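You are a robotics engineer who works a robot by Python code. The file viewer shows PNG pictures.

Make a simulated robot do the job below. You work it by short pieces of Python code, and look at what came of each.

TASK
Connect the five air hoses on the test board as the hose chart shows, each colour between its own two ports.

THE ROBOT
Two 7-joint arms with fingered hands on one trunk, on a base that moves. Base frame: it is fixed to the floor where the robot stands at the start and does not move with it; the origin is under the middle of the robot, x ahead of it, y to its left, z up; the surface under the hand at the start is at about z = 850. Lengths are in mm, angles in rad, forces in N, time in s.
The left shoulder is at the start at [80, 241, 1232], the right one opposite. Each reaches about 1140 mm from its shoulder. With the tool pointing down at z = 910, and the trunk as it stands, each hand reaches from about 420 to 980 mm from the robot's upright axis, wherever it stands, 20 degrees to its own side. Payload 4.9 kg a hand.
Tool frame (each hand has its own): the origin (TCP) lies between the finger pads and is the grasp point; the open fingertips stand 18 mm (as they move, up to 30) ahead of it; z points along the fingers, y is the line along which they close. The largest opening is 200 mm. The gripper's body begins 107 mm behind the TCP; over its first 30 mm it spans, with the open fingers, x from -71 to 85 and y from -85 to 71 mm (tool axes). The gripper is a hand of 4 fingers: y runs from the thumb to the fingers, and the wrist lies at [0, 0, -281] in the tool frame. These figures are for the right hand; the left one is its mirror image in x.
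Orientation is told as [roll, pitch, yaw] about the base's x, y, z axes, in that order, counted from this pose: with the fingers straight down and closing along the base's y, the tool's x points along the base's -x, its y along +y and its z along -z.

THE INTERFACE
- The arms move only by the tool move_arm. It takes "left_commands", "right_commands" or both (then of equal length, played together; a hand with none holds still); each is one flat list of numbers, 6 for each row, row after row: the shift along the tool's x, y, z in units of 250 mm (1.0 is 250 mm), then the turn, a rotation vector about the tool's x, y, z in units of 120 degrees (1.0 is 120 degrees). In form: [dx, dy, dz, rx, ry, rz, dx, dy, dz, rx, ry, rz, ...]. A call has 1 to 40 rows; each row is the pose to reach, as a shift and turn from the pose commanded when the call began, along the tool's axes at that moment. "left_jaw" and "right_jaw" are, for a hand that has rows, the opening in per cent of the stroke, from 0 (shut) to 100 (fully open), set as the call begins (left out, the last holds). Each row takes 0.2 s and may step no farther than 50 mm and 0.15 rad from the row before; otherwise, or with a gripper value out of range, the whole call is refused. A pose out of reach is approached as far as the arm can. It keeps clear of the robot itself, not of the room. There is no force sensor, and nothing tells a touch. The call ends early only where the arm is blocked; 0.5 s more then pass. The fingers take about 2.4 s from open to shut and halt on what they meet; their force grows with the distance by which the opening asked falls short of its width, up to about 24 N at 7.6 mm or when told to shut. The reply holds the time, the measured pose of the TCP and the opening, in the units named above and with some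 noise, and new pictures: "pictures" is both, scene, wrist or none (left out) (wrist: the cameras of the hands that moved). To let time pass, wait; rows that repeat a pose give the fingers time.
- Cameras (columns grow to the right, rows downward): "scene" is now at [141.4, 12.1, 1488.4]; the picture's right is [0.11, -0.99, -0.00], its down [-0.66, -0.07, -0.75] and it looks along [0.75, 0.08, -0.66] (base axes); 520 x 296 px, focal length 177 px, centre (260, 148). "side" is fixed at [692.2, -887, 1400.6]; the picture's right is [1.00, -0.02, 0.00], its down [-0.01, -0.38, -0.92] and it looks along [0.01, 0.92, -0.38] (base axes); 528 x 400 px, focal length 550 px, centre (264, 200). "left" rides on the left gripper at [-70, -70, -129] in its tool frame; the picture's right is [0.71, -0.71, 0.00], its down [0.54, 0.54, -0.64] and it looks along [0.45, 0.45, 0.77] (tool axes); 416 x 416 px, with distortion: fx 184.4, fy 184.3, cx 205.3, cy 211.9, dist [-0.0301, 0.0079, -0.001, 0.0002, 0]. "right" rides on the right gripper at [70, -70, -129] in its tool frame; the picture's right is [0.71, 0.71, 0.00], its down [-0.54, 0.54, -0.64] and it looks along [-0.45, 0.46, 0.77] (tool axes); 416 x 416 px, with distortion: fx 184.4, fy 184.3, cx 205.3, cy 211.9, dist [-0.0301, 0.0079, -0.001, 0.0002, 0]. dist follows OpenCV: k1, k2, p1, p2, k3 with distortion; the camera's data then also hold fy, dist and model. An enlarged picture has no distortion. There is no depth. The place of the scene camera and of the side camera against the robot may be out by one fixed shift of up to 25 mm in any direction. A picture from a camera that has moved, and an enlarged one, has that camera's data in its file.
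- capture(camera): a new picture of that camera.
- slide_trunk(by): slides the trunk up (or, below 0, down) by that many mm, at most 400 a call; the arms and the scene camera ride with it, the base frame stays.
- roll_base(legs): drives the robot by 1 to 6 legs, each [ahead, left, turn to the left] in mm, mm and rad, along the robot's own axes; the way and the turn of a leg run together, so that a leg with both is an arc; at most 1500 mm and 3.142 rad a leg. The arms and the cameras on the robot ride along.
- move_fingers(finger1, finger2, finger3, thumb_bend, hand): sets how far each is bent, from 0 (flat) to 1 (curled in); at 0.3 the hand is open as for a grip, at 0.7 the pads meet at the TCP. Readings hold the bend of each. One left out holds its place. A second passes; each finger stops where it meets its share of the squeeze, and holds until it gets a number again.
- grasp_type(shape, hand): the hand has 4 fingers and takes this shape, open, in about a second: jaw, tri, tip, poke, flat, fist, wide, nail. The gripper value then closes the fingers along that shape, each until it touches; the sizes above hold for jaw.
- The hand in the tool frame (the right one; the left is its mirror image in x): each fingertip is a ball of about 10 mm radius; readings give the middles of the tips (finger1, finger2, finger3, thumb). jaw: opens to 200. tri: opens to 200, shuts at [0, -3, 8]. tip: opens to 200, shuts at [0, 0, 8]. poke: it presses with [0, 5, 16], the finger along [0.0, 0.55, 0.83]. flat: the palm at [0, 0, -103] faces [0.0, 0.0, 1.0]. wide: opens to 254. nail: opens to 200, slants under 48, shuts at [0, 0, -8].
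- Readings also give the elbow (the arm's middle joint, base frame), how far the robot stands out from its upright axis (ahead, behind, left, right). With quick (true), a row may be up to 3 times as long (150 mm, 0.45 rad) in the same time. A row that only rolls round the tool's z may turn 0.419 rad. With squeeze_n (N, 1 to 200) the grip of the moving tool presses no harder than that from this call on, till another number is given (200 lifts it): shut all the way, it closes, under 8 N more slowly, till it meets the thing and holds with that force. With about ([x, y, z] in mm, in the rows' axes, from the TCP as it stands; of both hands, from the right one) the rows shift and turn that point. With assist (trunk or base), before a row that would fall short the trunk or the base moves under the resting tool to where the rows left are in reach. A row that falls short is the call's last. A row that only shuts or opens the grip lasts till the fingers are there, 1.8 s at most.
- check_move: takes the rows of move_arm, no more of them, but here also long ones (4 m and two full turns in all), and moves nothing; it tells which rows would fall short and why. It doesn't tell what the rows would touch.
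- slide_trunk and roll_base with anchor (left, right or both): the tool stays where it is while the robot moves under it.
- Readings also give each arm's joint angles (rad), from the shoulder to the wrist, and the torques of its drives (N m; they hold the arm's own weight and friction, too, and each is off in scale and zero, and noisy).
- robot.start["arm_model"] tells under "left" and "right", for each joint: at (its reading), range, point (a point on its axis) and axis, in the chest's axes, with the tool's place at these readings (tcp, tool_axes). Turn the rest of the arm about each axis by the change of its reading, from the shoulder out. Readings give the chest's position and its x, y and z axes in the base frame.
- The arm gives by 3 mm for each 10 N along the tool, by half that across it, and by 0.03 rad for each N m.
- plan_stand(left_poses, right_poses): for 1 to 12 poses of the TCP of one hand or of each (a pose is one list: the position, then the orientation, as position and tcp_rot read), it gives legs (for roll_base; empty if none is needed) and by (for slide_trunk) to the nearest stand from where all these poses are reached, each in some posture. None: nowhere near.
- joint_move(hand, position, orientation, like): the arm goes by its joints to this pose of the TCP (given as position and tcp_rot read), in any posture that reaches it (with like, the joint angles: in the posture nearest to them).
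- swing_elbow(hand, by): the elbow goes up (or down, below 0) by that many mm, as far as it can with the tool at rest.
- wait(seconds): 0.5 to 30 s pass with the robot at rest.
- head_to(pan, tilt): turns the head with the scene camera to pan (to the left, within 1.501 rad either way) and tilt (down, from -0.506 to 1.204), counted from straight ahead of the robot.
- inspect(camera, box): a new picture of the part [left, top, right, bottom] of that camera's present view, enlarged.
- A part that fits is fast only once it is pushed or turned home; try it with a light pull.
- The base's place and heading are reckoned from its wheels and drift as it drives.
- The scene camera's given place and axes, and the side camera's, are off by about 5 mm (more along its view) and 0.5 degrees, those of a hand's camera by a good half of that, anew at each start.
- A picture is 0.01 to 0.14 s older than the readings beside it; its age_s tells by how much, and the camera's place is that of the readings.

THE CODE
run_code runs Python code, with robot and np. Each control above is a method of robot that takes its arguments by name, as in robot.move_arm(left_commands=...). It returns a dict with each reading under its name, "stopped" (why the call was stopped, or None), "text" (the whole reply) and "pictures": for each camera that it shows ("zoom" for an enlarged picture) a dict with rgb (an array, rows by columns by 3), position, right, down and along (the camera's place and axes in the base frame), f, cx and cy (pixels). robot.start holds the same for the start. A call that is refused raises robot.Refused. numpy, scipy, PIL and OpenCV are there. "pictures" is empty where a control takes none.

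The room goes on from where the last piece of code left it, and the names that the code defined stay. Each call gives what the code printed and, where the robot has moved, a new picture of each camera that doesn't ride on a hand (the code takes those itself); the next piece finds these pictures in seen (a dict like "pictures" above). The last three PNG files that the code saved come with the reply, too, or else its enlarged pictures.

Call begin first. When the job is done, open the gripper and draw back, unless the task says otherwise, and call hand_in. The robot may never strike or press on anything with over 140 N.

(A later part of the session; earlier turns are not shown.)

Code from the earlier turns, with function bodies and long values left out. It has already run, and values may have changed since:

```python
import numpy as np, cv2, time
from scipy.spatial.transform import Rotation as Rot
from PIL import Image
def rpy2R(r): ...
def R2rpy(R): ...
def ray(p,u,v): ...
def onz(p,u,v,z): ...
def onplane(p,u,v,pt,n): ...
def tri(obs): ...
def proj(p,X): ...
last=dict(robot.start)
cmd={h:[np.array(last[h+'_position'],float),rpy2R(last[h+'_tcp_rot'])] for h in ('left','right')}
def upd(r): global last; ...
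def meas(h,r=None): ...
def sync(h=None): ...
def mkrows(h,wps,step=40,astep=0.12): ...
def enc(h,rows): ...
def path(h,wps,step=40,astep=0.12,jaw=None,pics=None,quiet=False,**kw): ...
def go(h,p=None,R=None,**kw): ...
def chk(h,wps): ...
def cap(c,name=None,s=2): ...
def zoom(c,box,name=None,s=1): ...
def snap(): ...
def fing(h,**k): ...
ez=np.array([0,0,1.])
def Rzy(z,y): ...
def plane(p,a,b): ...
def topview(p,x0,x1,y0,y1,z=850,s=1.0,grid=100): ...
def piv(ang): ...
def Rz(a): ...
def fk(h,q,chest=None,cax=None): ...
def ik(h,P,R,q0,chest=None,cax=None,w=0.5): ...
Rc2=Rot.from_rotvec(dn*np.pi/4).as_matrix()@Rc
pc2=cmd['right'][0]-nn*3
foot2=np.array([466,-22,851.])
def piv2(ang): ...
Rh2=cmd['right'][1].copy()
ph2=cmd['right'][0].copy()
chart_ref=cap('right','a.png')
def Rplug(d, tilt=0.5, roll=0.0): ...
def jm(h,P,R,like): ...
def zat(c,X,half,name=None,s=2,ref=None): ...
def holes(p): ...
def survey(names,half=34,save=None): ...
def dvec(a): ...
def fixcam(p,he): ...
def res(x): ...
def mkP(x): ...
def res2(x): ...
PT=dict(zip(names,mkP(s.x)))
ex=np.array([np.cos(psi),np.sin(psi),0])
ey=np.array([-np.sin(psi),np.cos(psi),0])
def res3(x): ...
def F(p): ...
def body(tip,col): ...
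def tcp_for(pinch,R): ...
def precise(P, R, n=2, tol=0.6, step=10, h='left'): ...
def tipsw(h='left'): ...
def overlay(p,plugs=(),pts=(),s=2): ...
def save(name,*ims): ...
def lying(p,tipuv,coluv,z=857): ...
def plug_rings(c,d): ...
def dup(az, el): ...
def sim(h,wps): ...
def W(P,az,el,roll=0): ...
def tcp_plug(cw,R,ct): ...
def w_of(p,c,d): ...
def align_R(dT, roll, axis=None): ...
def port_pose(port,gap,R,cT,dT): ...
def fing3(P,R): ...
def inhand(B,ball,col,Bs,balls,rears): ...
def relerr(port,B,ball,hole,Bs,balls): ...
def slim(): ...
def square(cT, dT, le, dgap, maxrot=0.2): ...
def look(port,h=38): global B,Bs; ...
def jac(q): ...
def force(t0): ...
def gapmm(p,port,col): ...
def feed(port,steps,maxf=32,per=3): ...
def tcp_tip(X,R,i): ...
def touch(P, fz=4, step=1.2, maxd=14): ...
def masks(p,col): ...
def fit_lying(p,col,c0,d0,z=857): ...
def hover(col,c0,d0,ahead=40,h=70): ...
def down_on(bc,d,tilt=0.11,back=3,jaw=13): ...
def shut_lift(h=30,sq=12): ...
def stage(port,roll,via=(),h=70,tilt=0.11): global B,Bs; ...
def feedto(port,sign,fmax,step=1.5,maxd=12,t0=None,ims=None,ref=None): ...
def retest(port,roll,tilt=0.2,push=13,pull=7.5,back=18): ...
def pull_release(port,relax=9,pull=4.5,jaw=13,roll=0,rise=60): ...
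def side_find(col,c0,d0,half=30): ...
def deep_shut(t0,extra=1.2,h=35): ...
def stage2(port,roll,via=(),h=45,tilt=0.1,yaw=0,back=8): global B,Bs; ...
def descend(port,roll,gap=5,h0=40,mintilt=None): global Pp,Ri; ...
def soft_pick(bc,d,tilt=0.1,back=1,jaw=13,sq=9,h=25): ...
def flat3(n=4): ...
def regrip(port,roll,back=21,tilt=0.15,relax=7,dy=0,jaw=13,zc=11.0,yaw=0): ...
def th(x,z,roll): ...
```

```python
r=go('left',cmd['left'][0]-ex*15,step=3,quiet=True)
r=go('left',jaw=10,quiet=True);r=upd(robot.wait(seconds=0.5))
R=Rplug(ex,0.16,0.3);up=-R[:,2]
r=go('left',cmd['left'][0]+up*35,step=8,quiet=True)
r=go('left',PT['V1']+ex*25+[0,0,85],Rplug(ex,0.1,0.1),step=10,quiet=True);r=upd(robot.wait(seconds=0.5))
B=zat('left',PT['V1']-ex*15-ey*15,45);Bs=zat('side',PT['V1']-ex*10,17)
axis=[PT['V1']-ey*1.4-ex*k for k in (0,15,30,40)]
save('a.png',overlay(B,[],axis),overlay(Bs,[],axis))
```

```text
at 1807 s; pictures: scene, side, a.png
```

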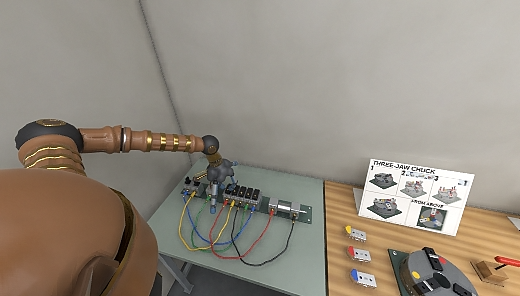

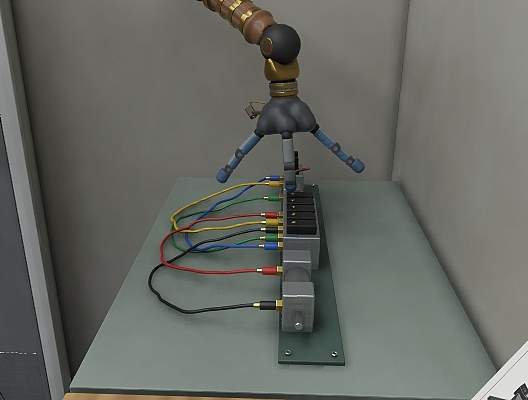

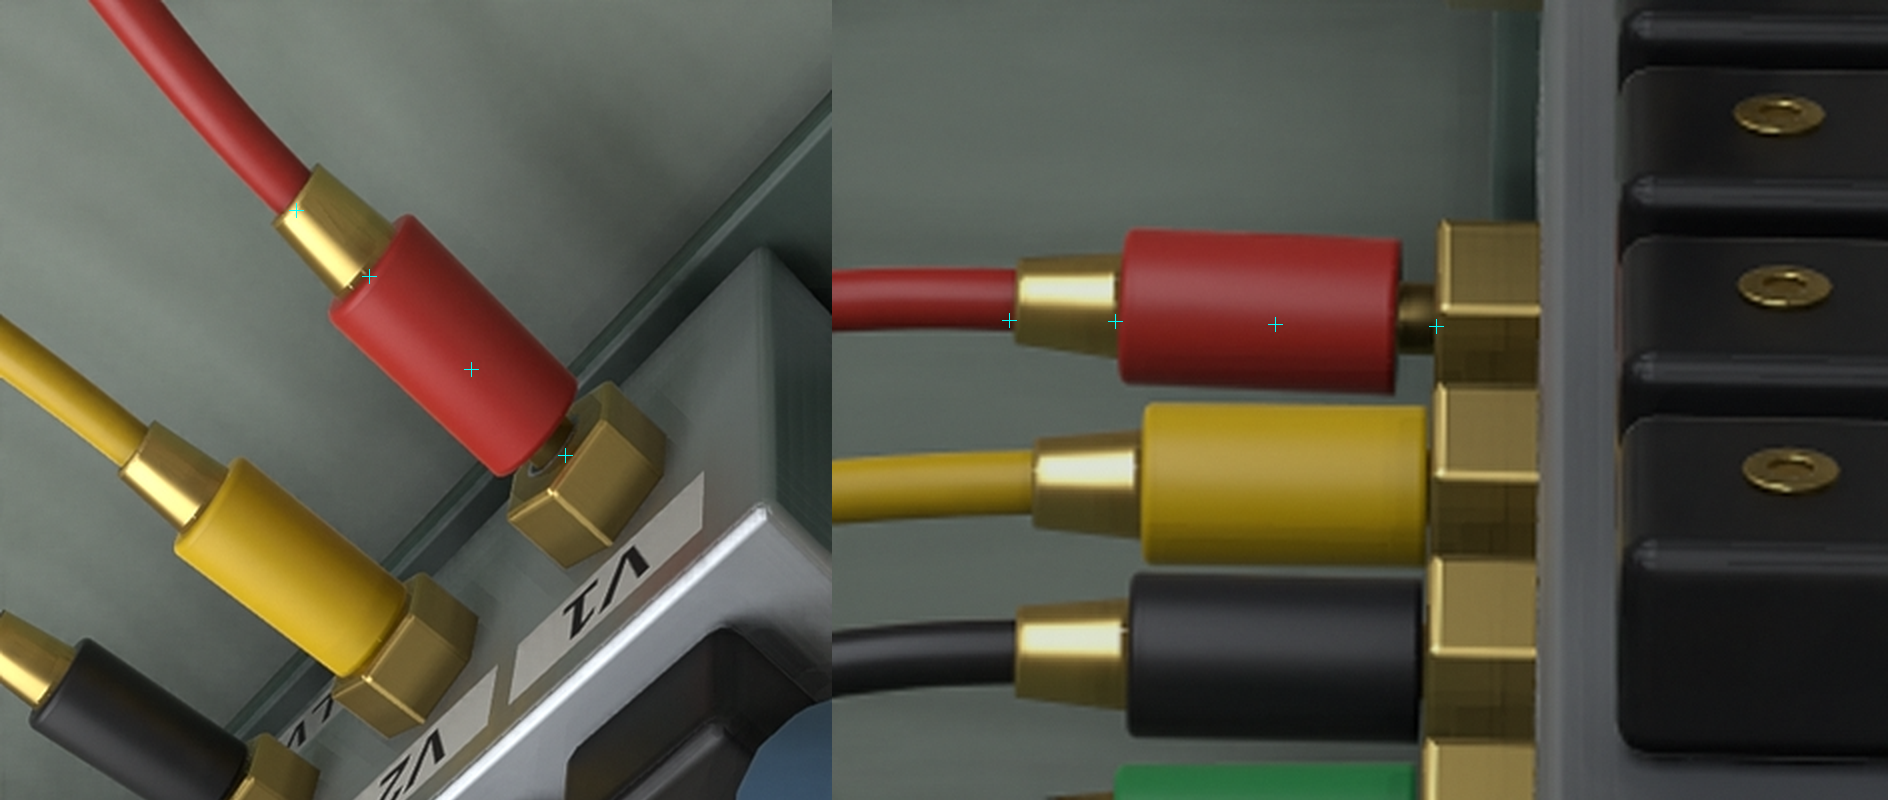

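```python
R=Rplug(ex,0.16,0.3);up=-R[:,2];P=PT['V1']-ex*23-ey*0.5-R@np.array([0,0,11.])
r=path('left',[(P+up*50,R),(P+up*12,R)],step=8,astep=0.05,quiet=True)
regrip('V1',0.3,back=23,tilt=0.16,relax=0,jaw=10,zc=11,yaw=0.1,dy=-0.5)
def wig(port,moves,maxf=26):
    base=cmd['left'][0].copy();p0,_=meas('left');ims=[];ref=cap('side');t0=np.array(last['left_joint torques'])
    for s_,y_,z_ in moves:
        r=go('left',base+ex*s_+ey*y_+ez*z_,step=3,quiet=True);r=upd(robot.wait(seconds=0.5));dp=meas('left')[0]-p0;f=force(t0)
        print((s_,y_,z_),'moved',np.round([dp@ex,dp@ey,dp[2]],1),'F',np.round(f,1),r['left_fingertips'][1],r['left_fingertips'][3])
        p=zat('side',PT[port],34,ref=ref);uv=proj(F(p),PT[port])[0];u,v=int(uv[0]),int(uv[1])
        im=cv2.resize(p['rgb'][v-30:v+30,u-110:u+40],None,fx=3,fy=3,interpolation=cv2.INTER_LANCZOS4);im=np.clip(im*1.4,0,255).astype('uint8')
        cv2.putText(im,f'{s_},{y_} F{f[0]:.0f}',(300,16),0,0.55,(255,255,255),1)
        for g in range(0,16,2):
            uu=(proj(F(p),PT[port]-ex*g)[0][0]-(u-110))*3;cv2.line(im,(int(uu),170),(int(uu),179),(0,255,255),1)
        ims.append(im)
        if abs(f[0])>maxf: break
    while len(ims)%4: ims.append(ims[0]*0)
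    Image.fromarray(np.vstack([np.hstack(ims[i:i+4]) for i in range(0,len(ims),4)])).save('b.png')
    save('a.png',overlay(zat('left',PT[port]-ex*12,35)))
wig('V1',[(0,-2.5,0.5),(4,-3,0.5),(7,-3.5,0.5),(10,-4.5,1),(11,-2.5,0.5),(13,-5,1),(14,-3,0.5),(16,-5,1)])
```

```text
precise err [-1.823 -1.33  -0.063] [-0.002  0.007  0.005]
{'finger1': 0.0, 'finger3': 0.0} [[-140.2, -0.4, -9.7], [-0.3, 14.6, 6.8], [139.6, -0.5, -7.2], [-0.3, -13.8, 7.1]] [0.05, 0.69, 0.07, 0.68] 126.5
(0, -2.5, 0.5) moved [0.2 0.1 0.2] F [ 1.3 -2.6  1.8] [-0.3, 14.6, 6.8] [-0.3, -13.8, 7.1]
(4, -3, 0.5) moved [ 0.3 -1.9 -1. ] F [ 9.4 -3.9  1.2] [-0.3, 14.6, 6.8] [-0.3, -13.8, 7.1]
(7, -3.5, 0.5) moved [ 1.6 -2.3  0.2] F [15.2 -4.8  0.7] [-1.5, 13.2, 6.9] [-0.3, -13.8, 7.1]
(10, -4.5, 1) moved [ 4.8 -2.6 -0.2] F [16.7 -6.5  2.2] [-1.8, 13.7, 6.6] [-0.8, -14.8, 8.3]
(11, -2.5, 0.5) moved [ 5.3 -0.1 -0.3] F [15.6 -5.1  0.8] [-1.8, 13.7, 6.6] [-0.8, -14.8, 8.3]
(13, -5, 1) moved [ 6.3 -1.5 -0.3] F [18.1 -8.2  2.3] [-2.3, 12.3, 7.2] [-0.8, -14.8, 8.3]
(14, -3, 0.5) moved [ 8.8 -1.6  0. ] F [18.3 -5.7  1.2] [-3.7, 12.2, 7.1] [-0.8, -14.8, 8.3]
(16, -5, 1) moved [ 9.4 -1.7 -0.7] F [19.6 -7.5  1.8] [-5.0, 12.1, 6.7] [-0.8, -14.8, 8.3]
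at 1830 s; pictures: scene, side, c.png, b.png, a.png
```

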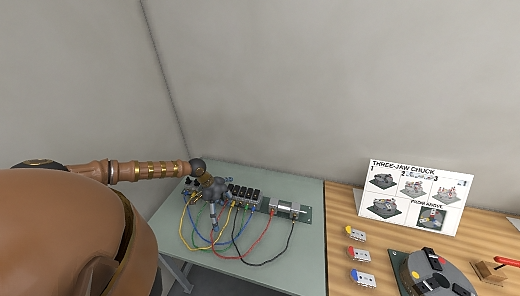

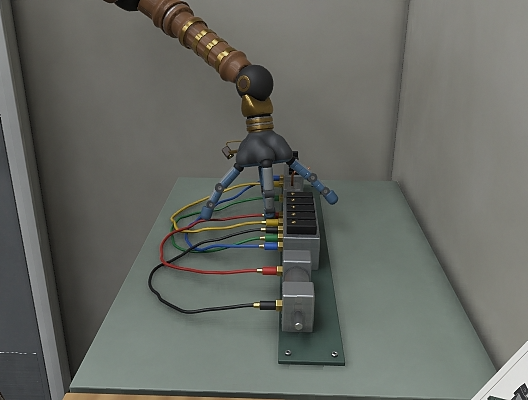

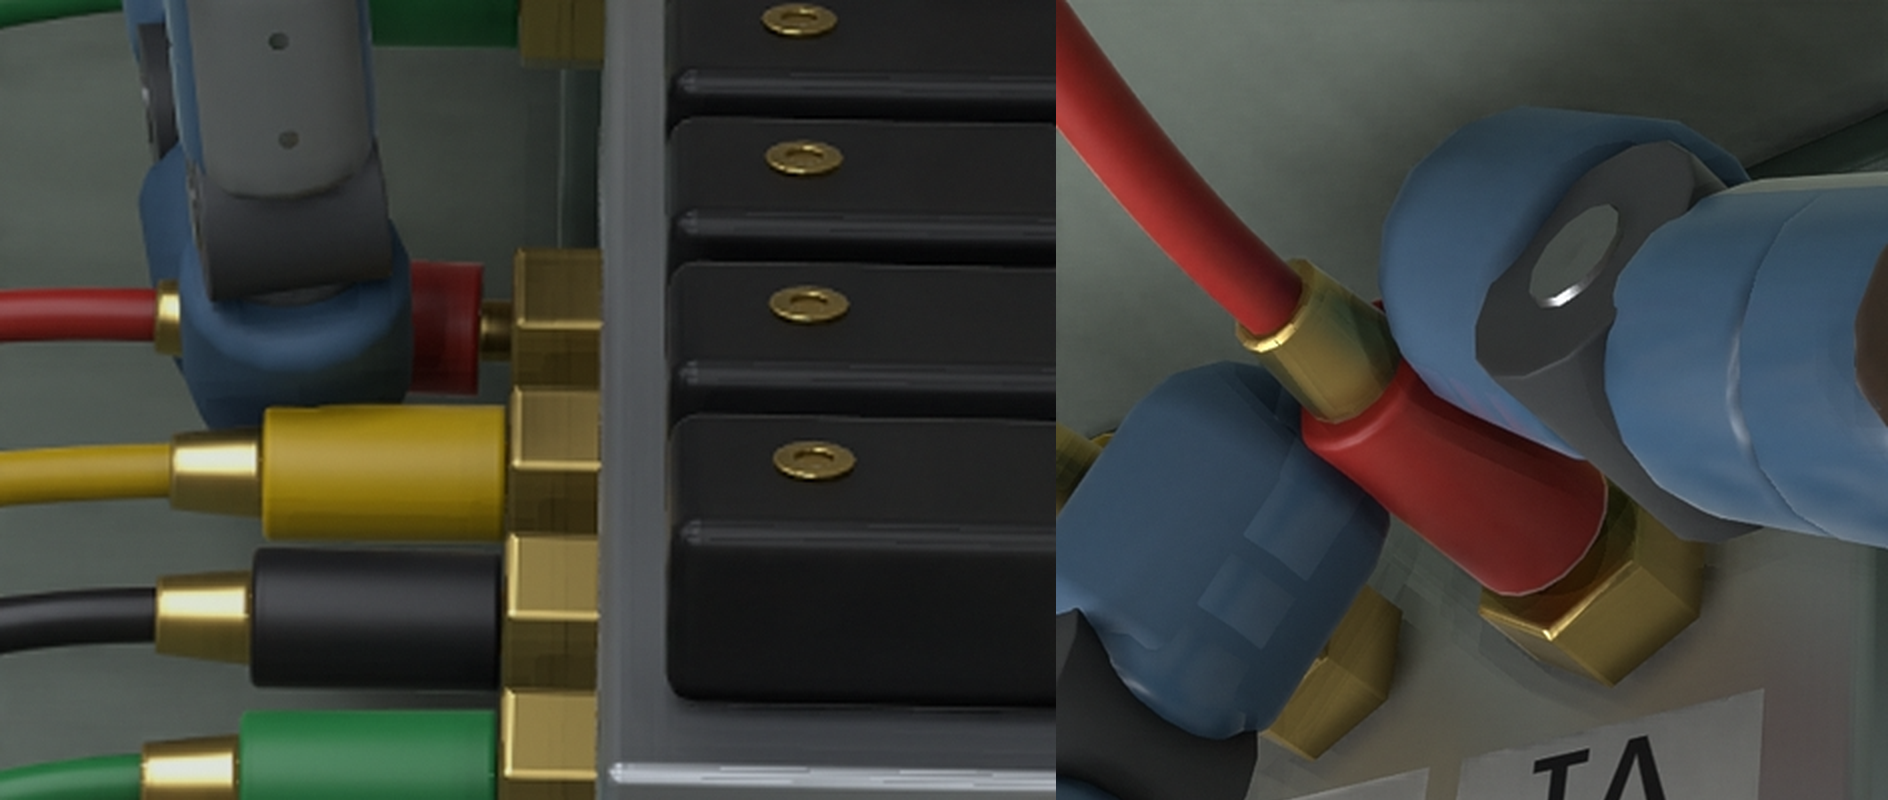

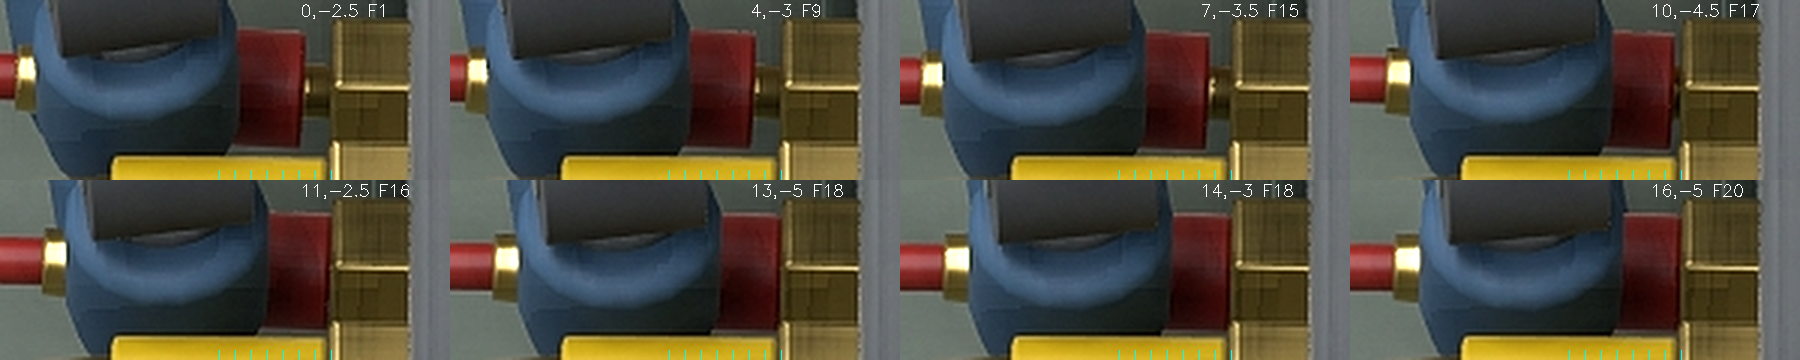

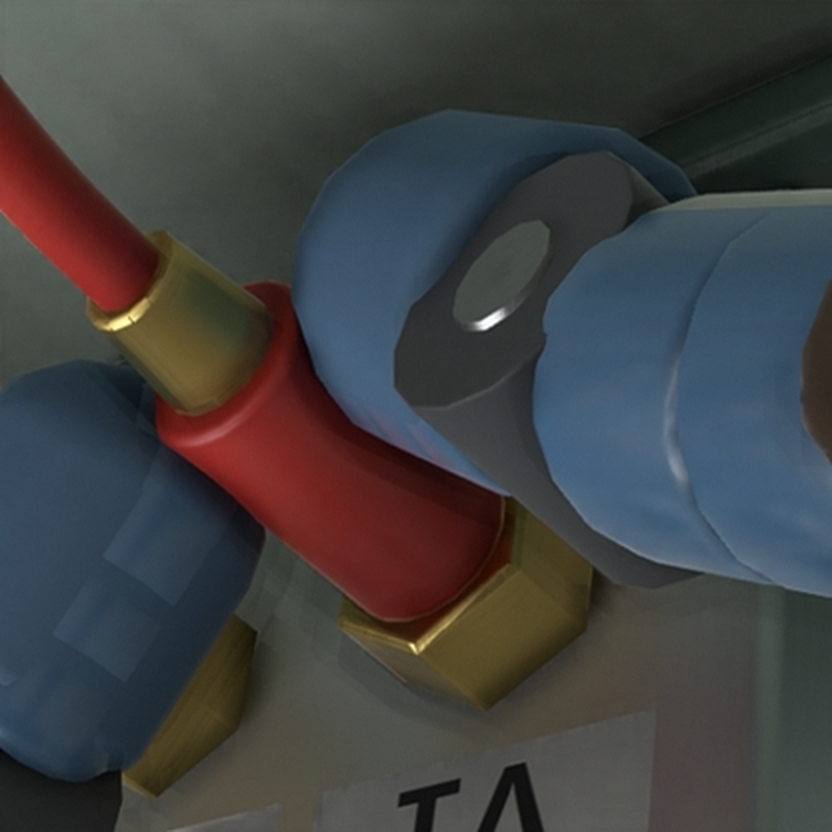

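```python
regrip_back=cmd['left'][0]-ex*11+ey*4-ez*1
r=go('left',regrip_back,step=3,quiet=True)
regrip('V1',0.3,back=18,tilt=0.17,relax=0,jaw=10,zc=11,yaw=0,dy=-1)
t0=np.array(last['left_joint torques']);ims=[];ref=cap('side');c0=cmd['left'][0].copy()
feedto('V1',1,10,t0=t0,ims=ims,ref=ref)
r=go('left',c0,step=3,quiet=True)
feedto('V1',-1,6.5,t0=t0,ims=ims,ref=ref,maxd=7.5)
r=go('left',c0+ex*0.5,step=3,quiet=True)
r=go('left',jaw=10,quiet=True);r=upd(robot.wait(seconds=0.5))
r=go('left',cmd['left'][0]-cmd['left'][1][:,2]*45,step=8,quiet=True)
r=go('left',PT['V1']+ex*15+[0,-20,110],Rplug(ex,0.1,0.1),step=10,quiet=True);r=upd(robot.wait(seconds=0.5))
save('b.png',*ims)
B=zat('left',PT['V3']-ex*15,70);Bs=zat('side',PT['V3']-ex*10,30)
save('a.png',overlay(B),overlay(Bs))
```

```text
precise err [ 0.425 -0.93   1.254] [0.001 0.003 0.006]
{'finger1': 0.0, 'finger3': 0.0} [[-139.3, -0.9, -10.6], [-0.7, 14.2, 7.1], [141.3, -0.6, -9.6], [0.0, -13.3, 6.8]] [0.0, 0.69, 0.0, 0.68] 126.9
  1.5 F [ 2.2 -0.5  0.2] [-0.7, 14.2, 7.1] [0.0, -13.3, 6.8]
  3.0 F [ 5.5 -0.8 -1. ] [-0.7, 14.2, 7.1] [0.0, -13.3, 6.8]
  4.5 F [ 9.2 -0.3 -0.9] [-0.7, 13.5, 6.4] [0.0, -13.3, 6.8]
  6.0 F [13.4 -1.7 -1.8] [-0.7, 13.5, 6.4] [0.0, -13.3, 6.8]
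  -1.5 F [-3.1  0.5  1. ] [1.5, 13.5, 7.3] [0.0, -13.3, 6.8]
  -3.0 F [-5.6  1.1  0.3] [1.5, 13.5, 7.3] [0.0, -13.3, 6.8]
  -4.5 F [-9.   1.6  1.1] [2.5, 14.2, 6.8] [0.0, -13.3, 6.8]
at 1855 s; pictures: scene, side, c.png, b.png, a.png
```

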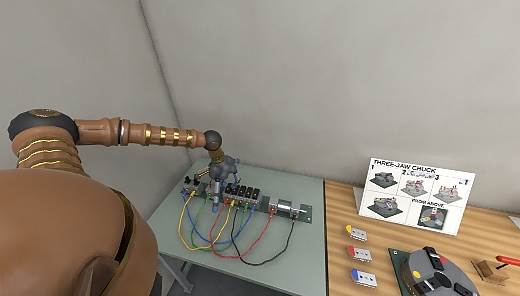

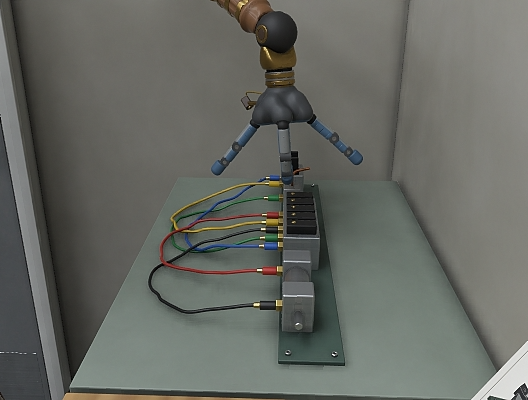

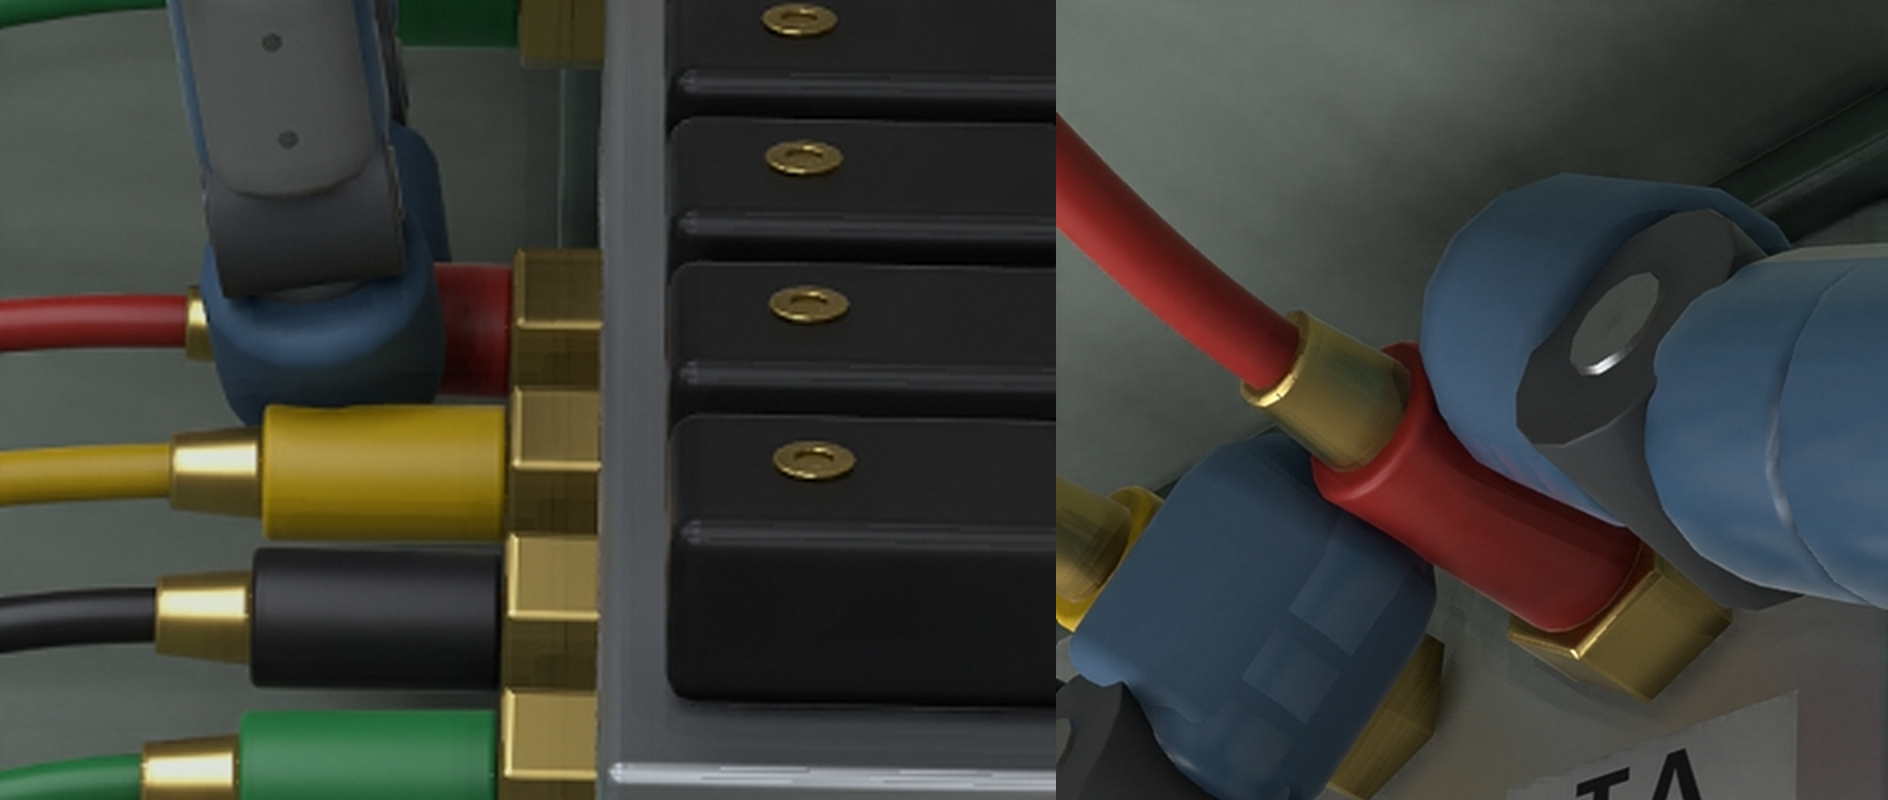

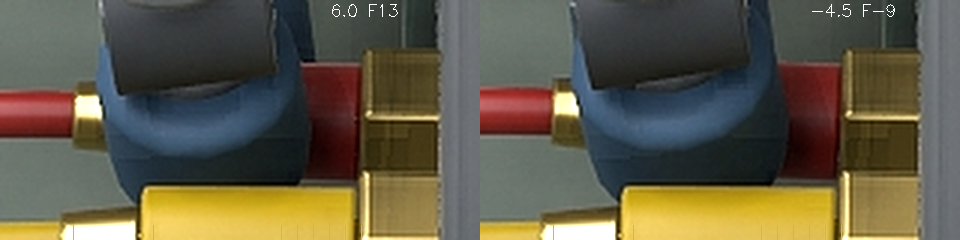

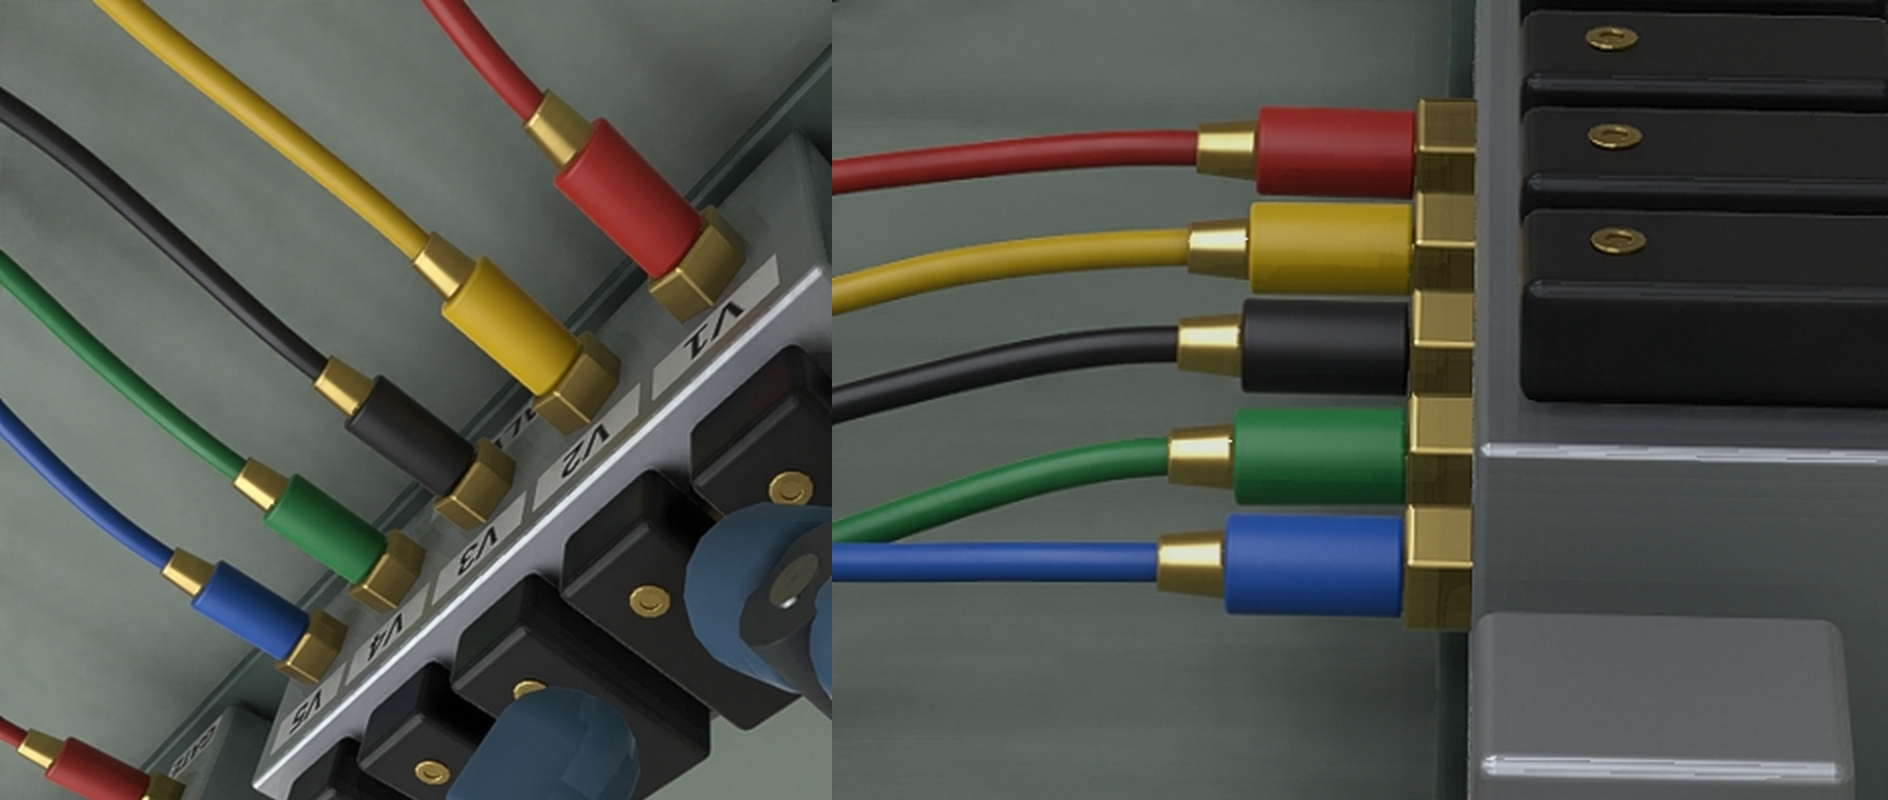

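```python
r=go('left',np.array([760,330,1090.]),Rplug(ex,0.1,0.1),step=25);r=upd(robot.wait(seconds=0.5))
S=cap('side');st=robot.start['pictures'];print(st.keys())
save('a.png',overlay(st['side']),overlay(st['scene']) if False else overlay(S)[:,:900])
Rr=cap('right');save('b.png',overlay(Rr),overlay(chart_ref))
save('c.png',topview(F(S),420,800,-280,600,z=855,s=1.6,grid=50))
print(meas('right'),last['right_fingertips'],last['right_joint angles'])
print('pc2',pc2,'Rc2',Rc2,'foot2',foot2,'ph2',ph2,'Rh2',Rh2)
print([k for k in last.keys()])
```

```text
left at [ 760.1  331.7 1090.6] rpy [0.107 0.097 3.092] err [0.1 1.7 0.6] 0.007 w 20.0 t 1856.7
dict_keys(['scene', 'right', 'left', 'side'])
(array([  125.3, -1004.2,  1200.8]), array([[-0.694,  0.72 ,  0.004],
       [ 0.695,  0.669,  0.262],
       [ 0.186,  0.185, -0.965]])) [[12.9, 0.6, 7.9], [0.6, 9.9, 6.9], [-10.1, -1.0, 8.4], [-0.1, -10.0, 4.9]] [1.81, 1.679, -1.623, 1.222, 1.861, -1.759, -1.641]
pc2 [ 592.046  -28.15  1079.222] Rc2 [[-0.655 -0.573 -0.492]
 [-0.67   0.742  0.029]
 [ 0.348  0.348 -0.87 ]] foot2 [466. -22. 851.] ph2 [ 531.762  -24.649 1128.348] Rh2 [[-0.722 -0.64  -0.261]
 [-0.666  0.745  0.015]
 [ 0.185  0.185 -0.965]]
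['stopped', 'text', 'clock', 'left_position', 'left_tcp_rot', 'left_gripper_width', 'left_shape', 'left_bend', 'left_fingertips', 'left_joint angles', 'left_joint torques', 'left_elbow', 'right_position', 'right_tcp_rot', 'right_gripper_width', 'right_shape', 'right_bend', 'right_fingertips', 'right_joint angles', 'right_joint torques', 'right_elbow', 'trunk travel left (down, up)', 'robot x, y, heading', 'stands out', 'chest position', 'chest axes', 'head pan, tilt', 'pictures']
at 1857 s; pictures: scene, side, a.png, b.png, c.png
```

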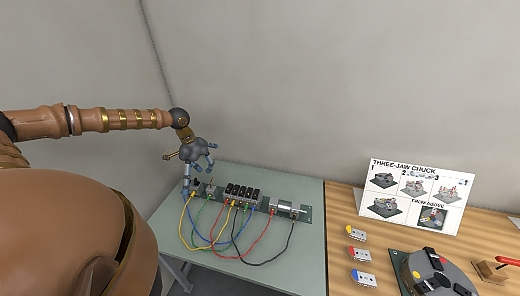

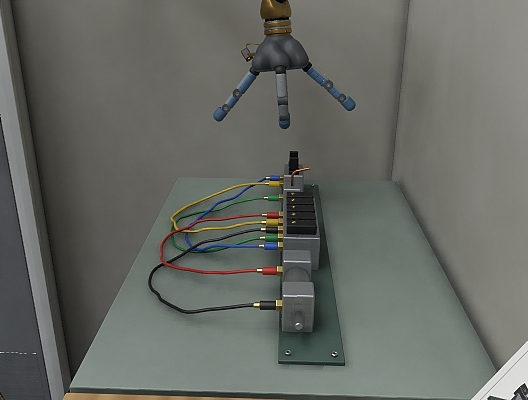

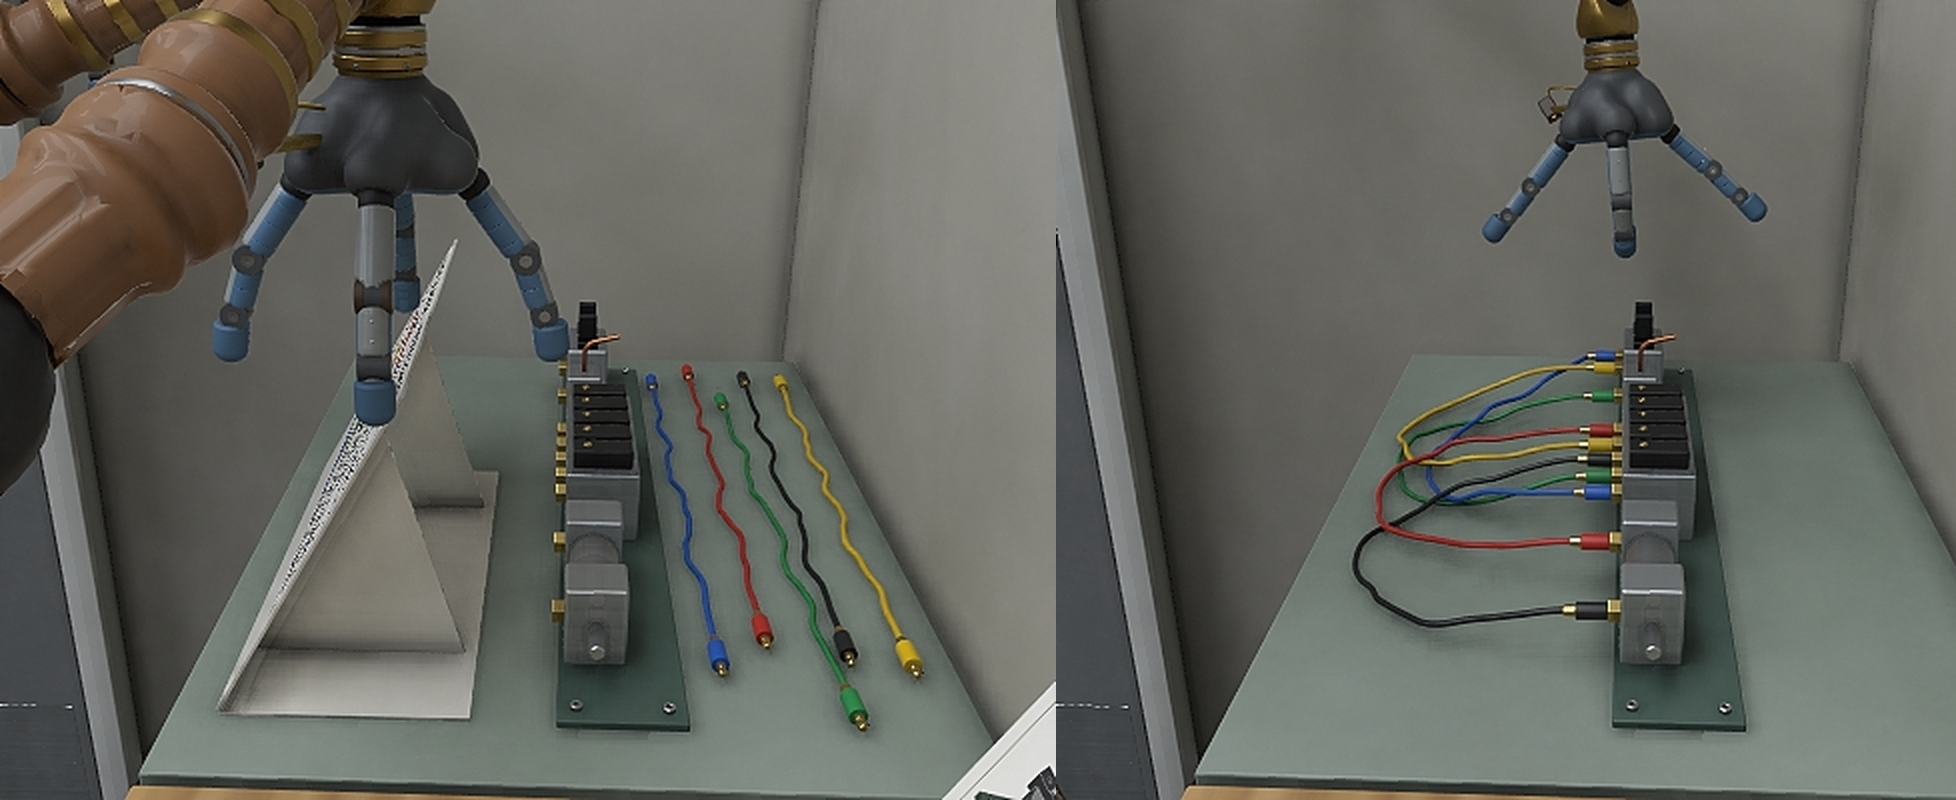

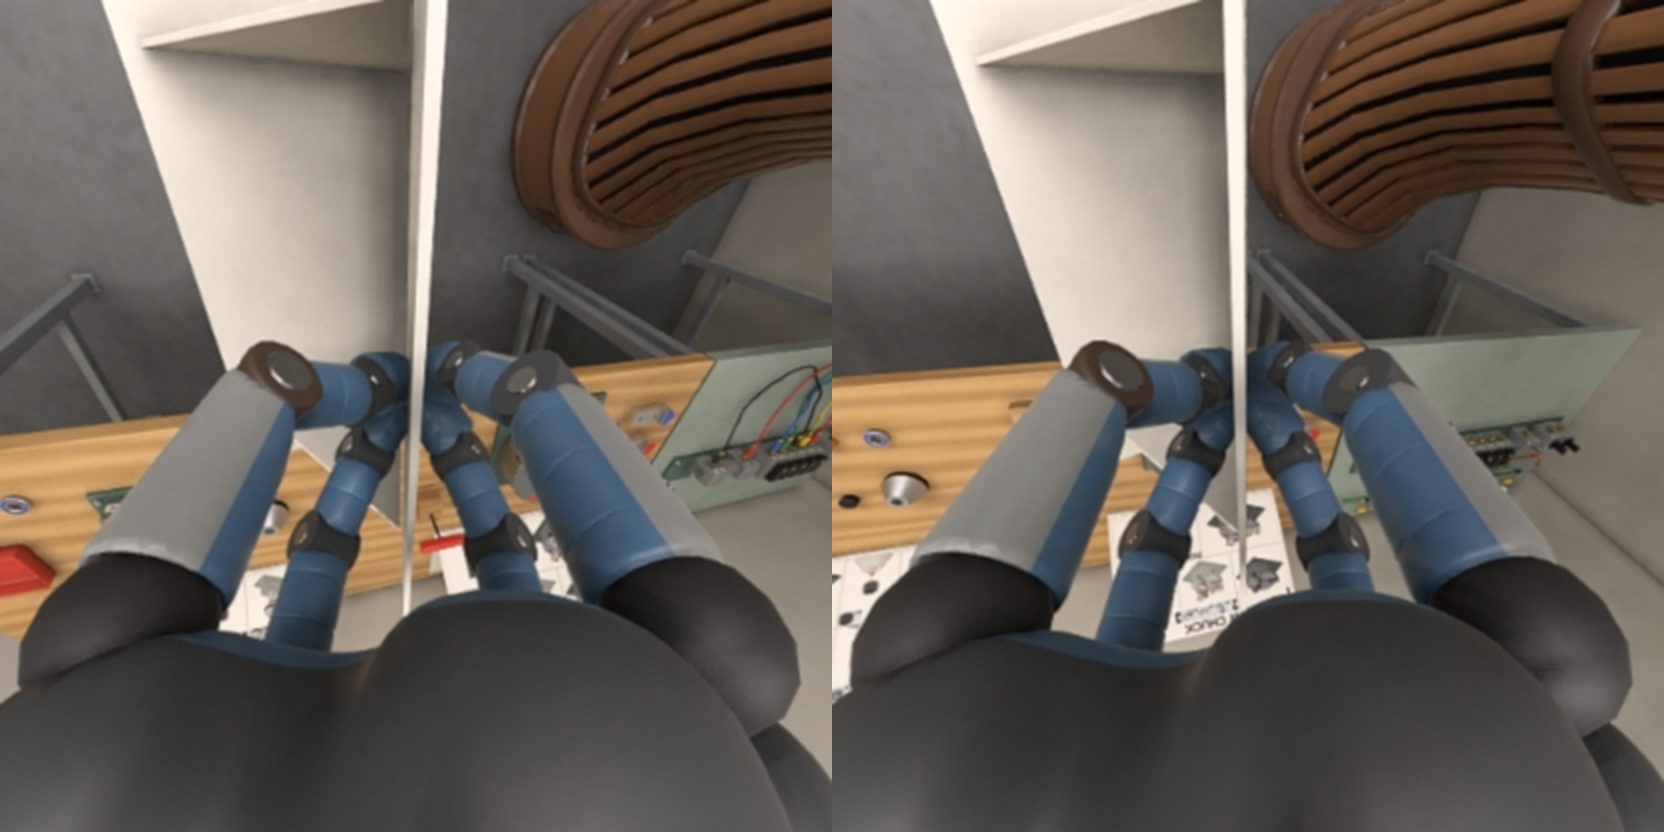

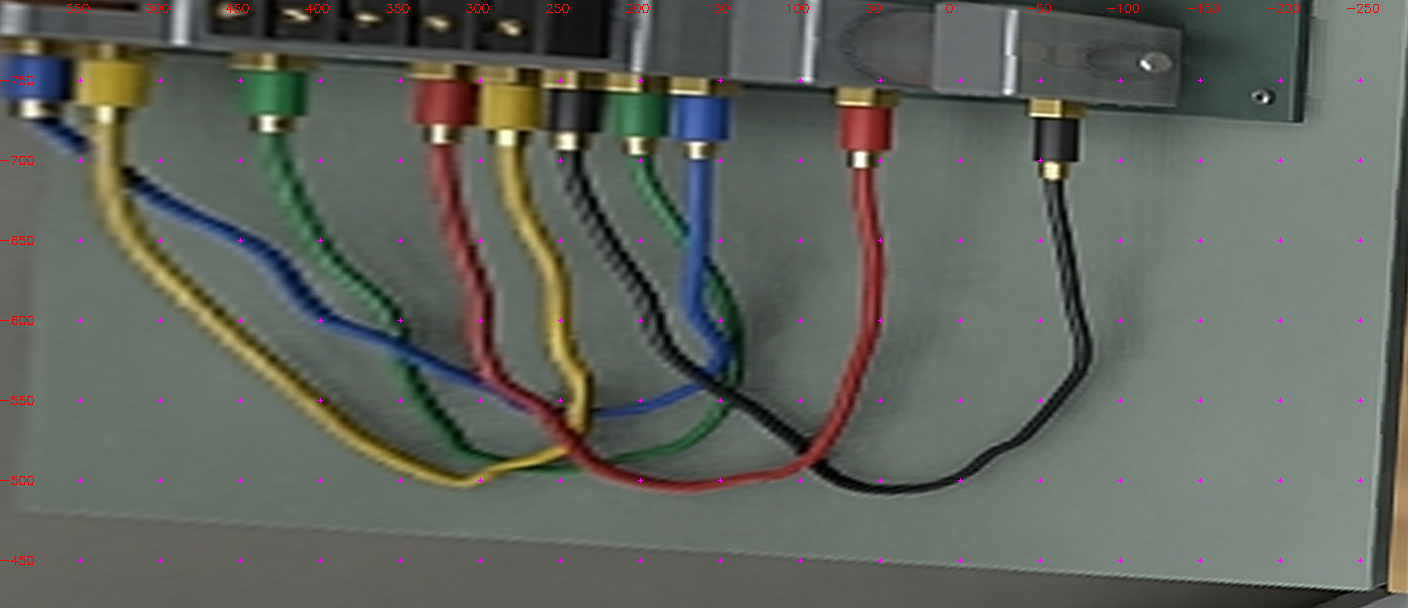

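```python
r=path('left',[W([730,410,1130],-0.8,0.1)],step=25);print(r['left_joint angles'],r['left_elbow'])
s0=F(st['side'])
cor0=[onz(s0,u/2,v/2,851.5) for u,v in ((219,713),(470,718),(498,472))];print(np.round(cor0,1))
u_=cor0[2]-cor0[1];print('width',np.linalg.norm(u_),'psi',np.arctan2(-u_[0],u_[1]),'depth',(cor0[1]-cor0[0])@ex)
print(last['stands out'],last['robot x, y, heading'],last['chest position'],last['trunk travel left (down, up)'])
sync('right')
fc2=foot2-9*ey
def chartpose(fc,a,yaw=0):
    Q=Rz(yaw)@Rot.from_rotvec(-ey*a).as_matrix();return np.array(fc,float)+Q@(pc2-fc2),Q@Rc2
fc0=cor0[0]+u_/2;print('orig foot centre',fc0)
back=[(np.array([150,-780,1320.]),Rz(-1.5)@Rh2),(np.array([400,-560,1330.]),Rz(-1.0)@Rh2),(np.array([510,-280,1270.]),Rz(-0.45)@Rh2),(np.array([480,0,1200.]),Rh2)]
sl=[chartpose(fc0-ex*195+ez*60,0.1),chartpose(fc0-ex*195+ez*8,-0.03),chartpose(fc0-ex*100+ez*8,-0.03),chartpose(fc0-ex*18,0)]
for p_,R_ in sl: print(p_)
print(sim('right',back+sl))
```

```text
left at [ 731.1  412.2 1130.3] rpy [0.003 0.098 2.284] err [1.1 2.2 0.3] 0.004 w 20.0 t 1859.2
[1.728, 1.777, -1.772, 1.894, 1.758, -1.229, -2.018] [331.2, 565.5, 1507.3]
[[ 469.9 -186.5  851.5]
 [ 659.4 -197.   851.5]
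 [ 679.8  219.   851.5]]
width 416.4918662700723 psi -0.04884180188475066 depth 189.80831721584238
[618.0, 300.0, 787.0, 1010.0] [79.3, -69.6, -0.3] [82.1, -74.0, 1423.3] [-443.0, 397.0]
orig foot centre [480.095  21.535 851.5  ]
[ 388.667   37.542 1151.18 ]
[ 418.816   35.72  1083.835]
[ 513.643   29.991 1083.835]
[ 588.717   25.455 1079.722]
right hand would fall short: row 1, 2 (row 1: joint 1, 2 at its end (1 is at the shoulder); short by 147.0 mm and 0.017 rad; another posture of the arm reaches the last pose; with assist the robot looks for a place from which the rows are in reach)
right fingertips at the last pose, as now bent (base frame): [[575.0, 18.0, 1075.0], [578.0, 32.0, 1075.0], [590.0, 31.0, 1067.0], [591.0, 18.0, 1070.0]]
False
at 1859 s; pictures: scene, side
```

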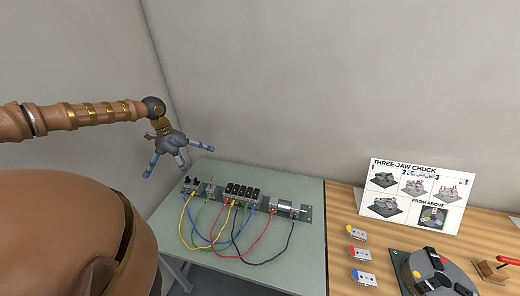

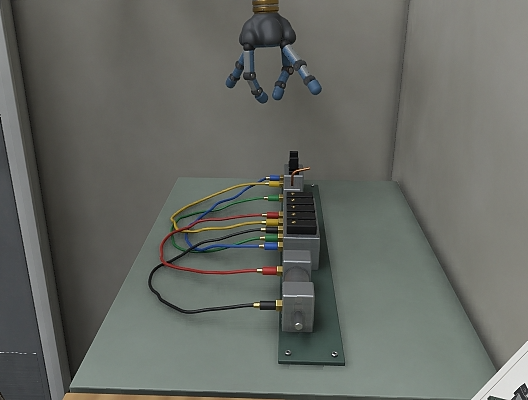

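```python
print(robot.start['arm_model']['right'].keys() if isinstance(robot.start['arm_model']['right'],dict) else None)
am=robot.start['arm_model']['right']
try:
    print([j['range'] for j in am['joints']])
except Exception as e: print(e,str(am)[:500])
for name,b in {
 'wide':[(np.array([260,-950,1260.]),Rz(-1.3)@Rh2),(np.array([450,-720,1300.]),Rz(-1.0)@Rh2),(np.array([540,-350,1270.]),Rz(-0.5)@Rh2),(np.array([480,0,1200.]),Rh2)],
 'low':[(np.array([230,-900,1210.]),Rz(-1.35)@Rh2),(np.array([400,-640,1230.]),Rz(-1.0)@Rh2),(np.array([510,-300,1200.]),Rz(-0.45)@Rh2),(np.array([480,0,1150.]),Rh2)]}.items():
    print(name,sim('right',b+sl))
r=upd(robot.head_to(pan=-0.9,tilt=0.6));save('a.png',overlay(cap('scene'),s=3))
```

```text
dict_keys(['at', 'range', 'point', 'axis', 'slides', 'tcp', 'tool_axes'])
'joints' {'at': [0.66864, 1.54741, -1.11038, 1.91288, 1.7085, -2.01114, -0.30212], 'range': [[-1.8675, 1.8675], [-1.15192, 2.16421], [-2.56563, 2.56563], [0.03491, 2.56563], [-2.86234, 2.86234], [-2.00713, 2.00713], [-3.00197, 3.00197]], 'point': [[74.3, -241.4, 110.7], [74.7, -241.4, 0.4], [180.0, -324.5, -2.3], [448.8, -489.7, 9.9], [522.3, -390.1, 71.8], [597.0, -147.6, 191.8], [597.5, -147.6, 121.8]], 'axis': [[0.0043, 0.0004, -1.0], [-0.62, -0.7846, -0.0029], [0.7845, -0.6198, -0.0202], [-0.2629, -0
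wide True
low True
at 1861 s; pictures: scene, side, a.png
```

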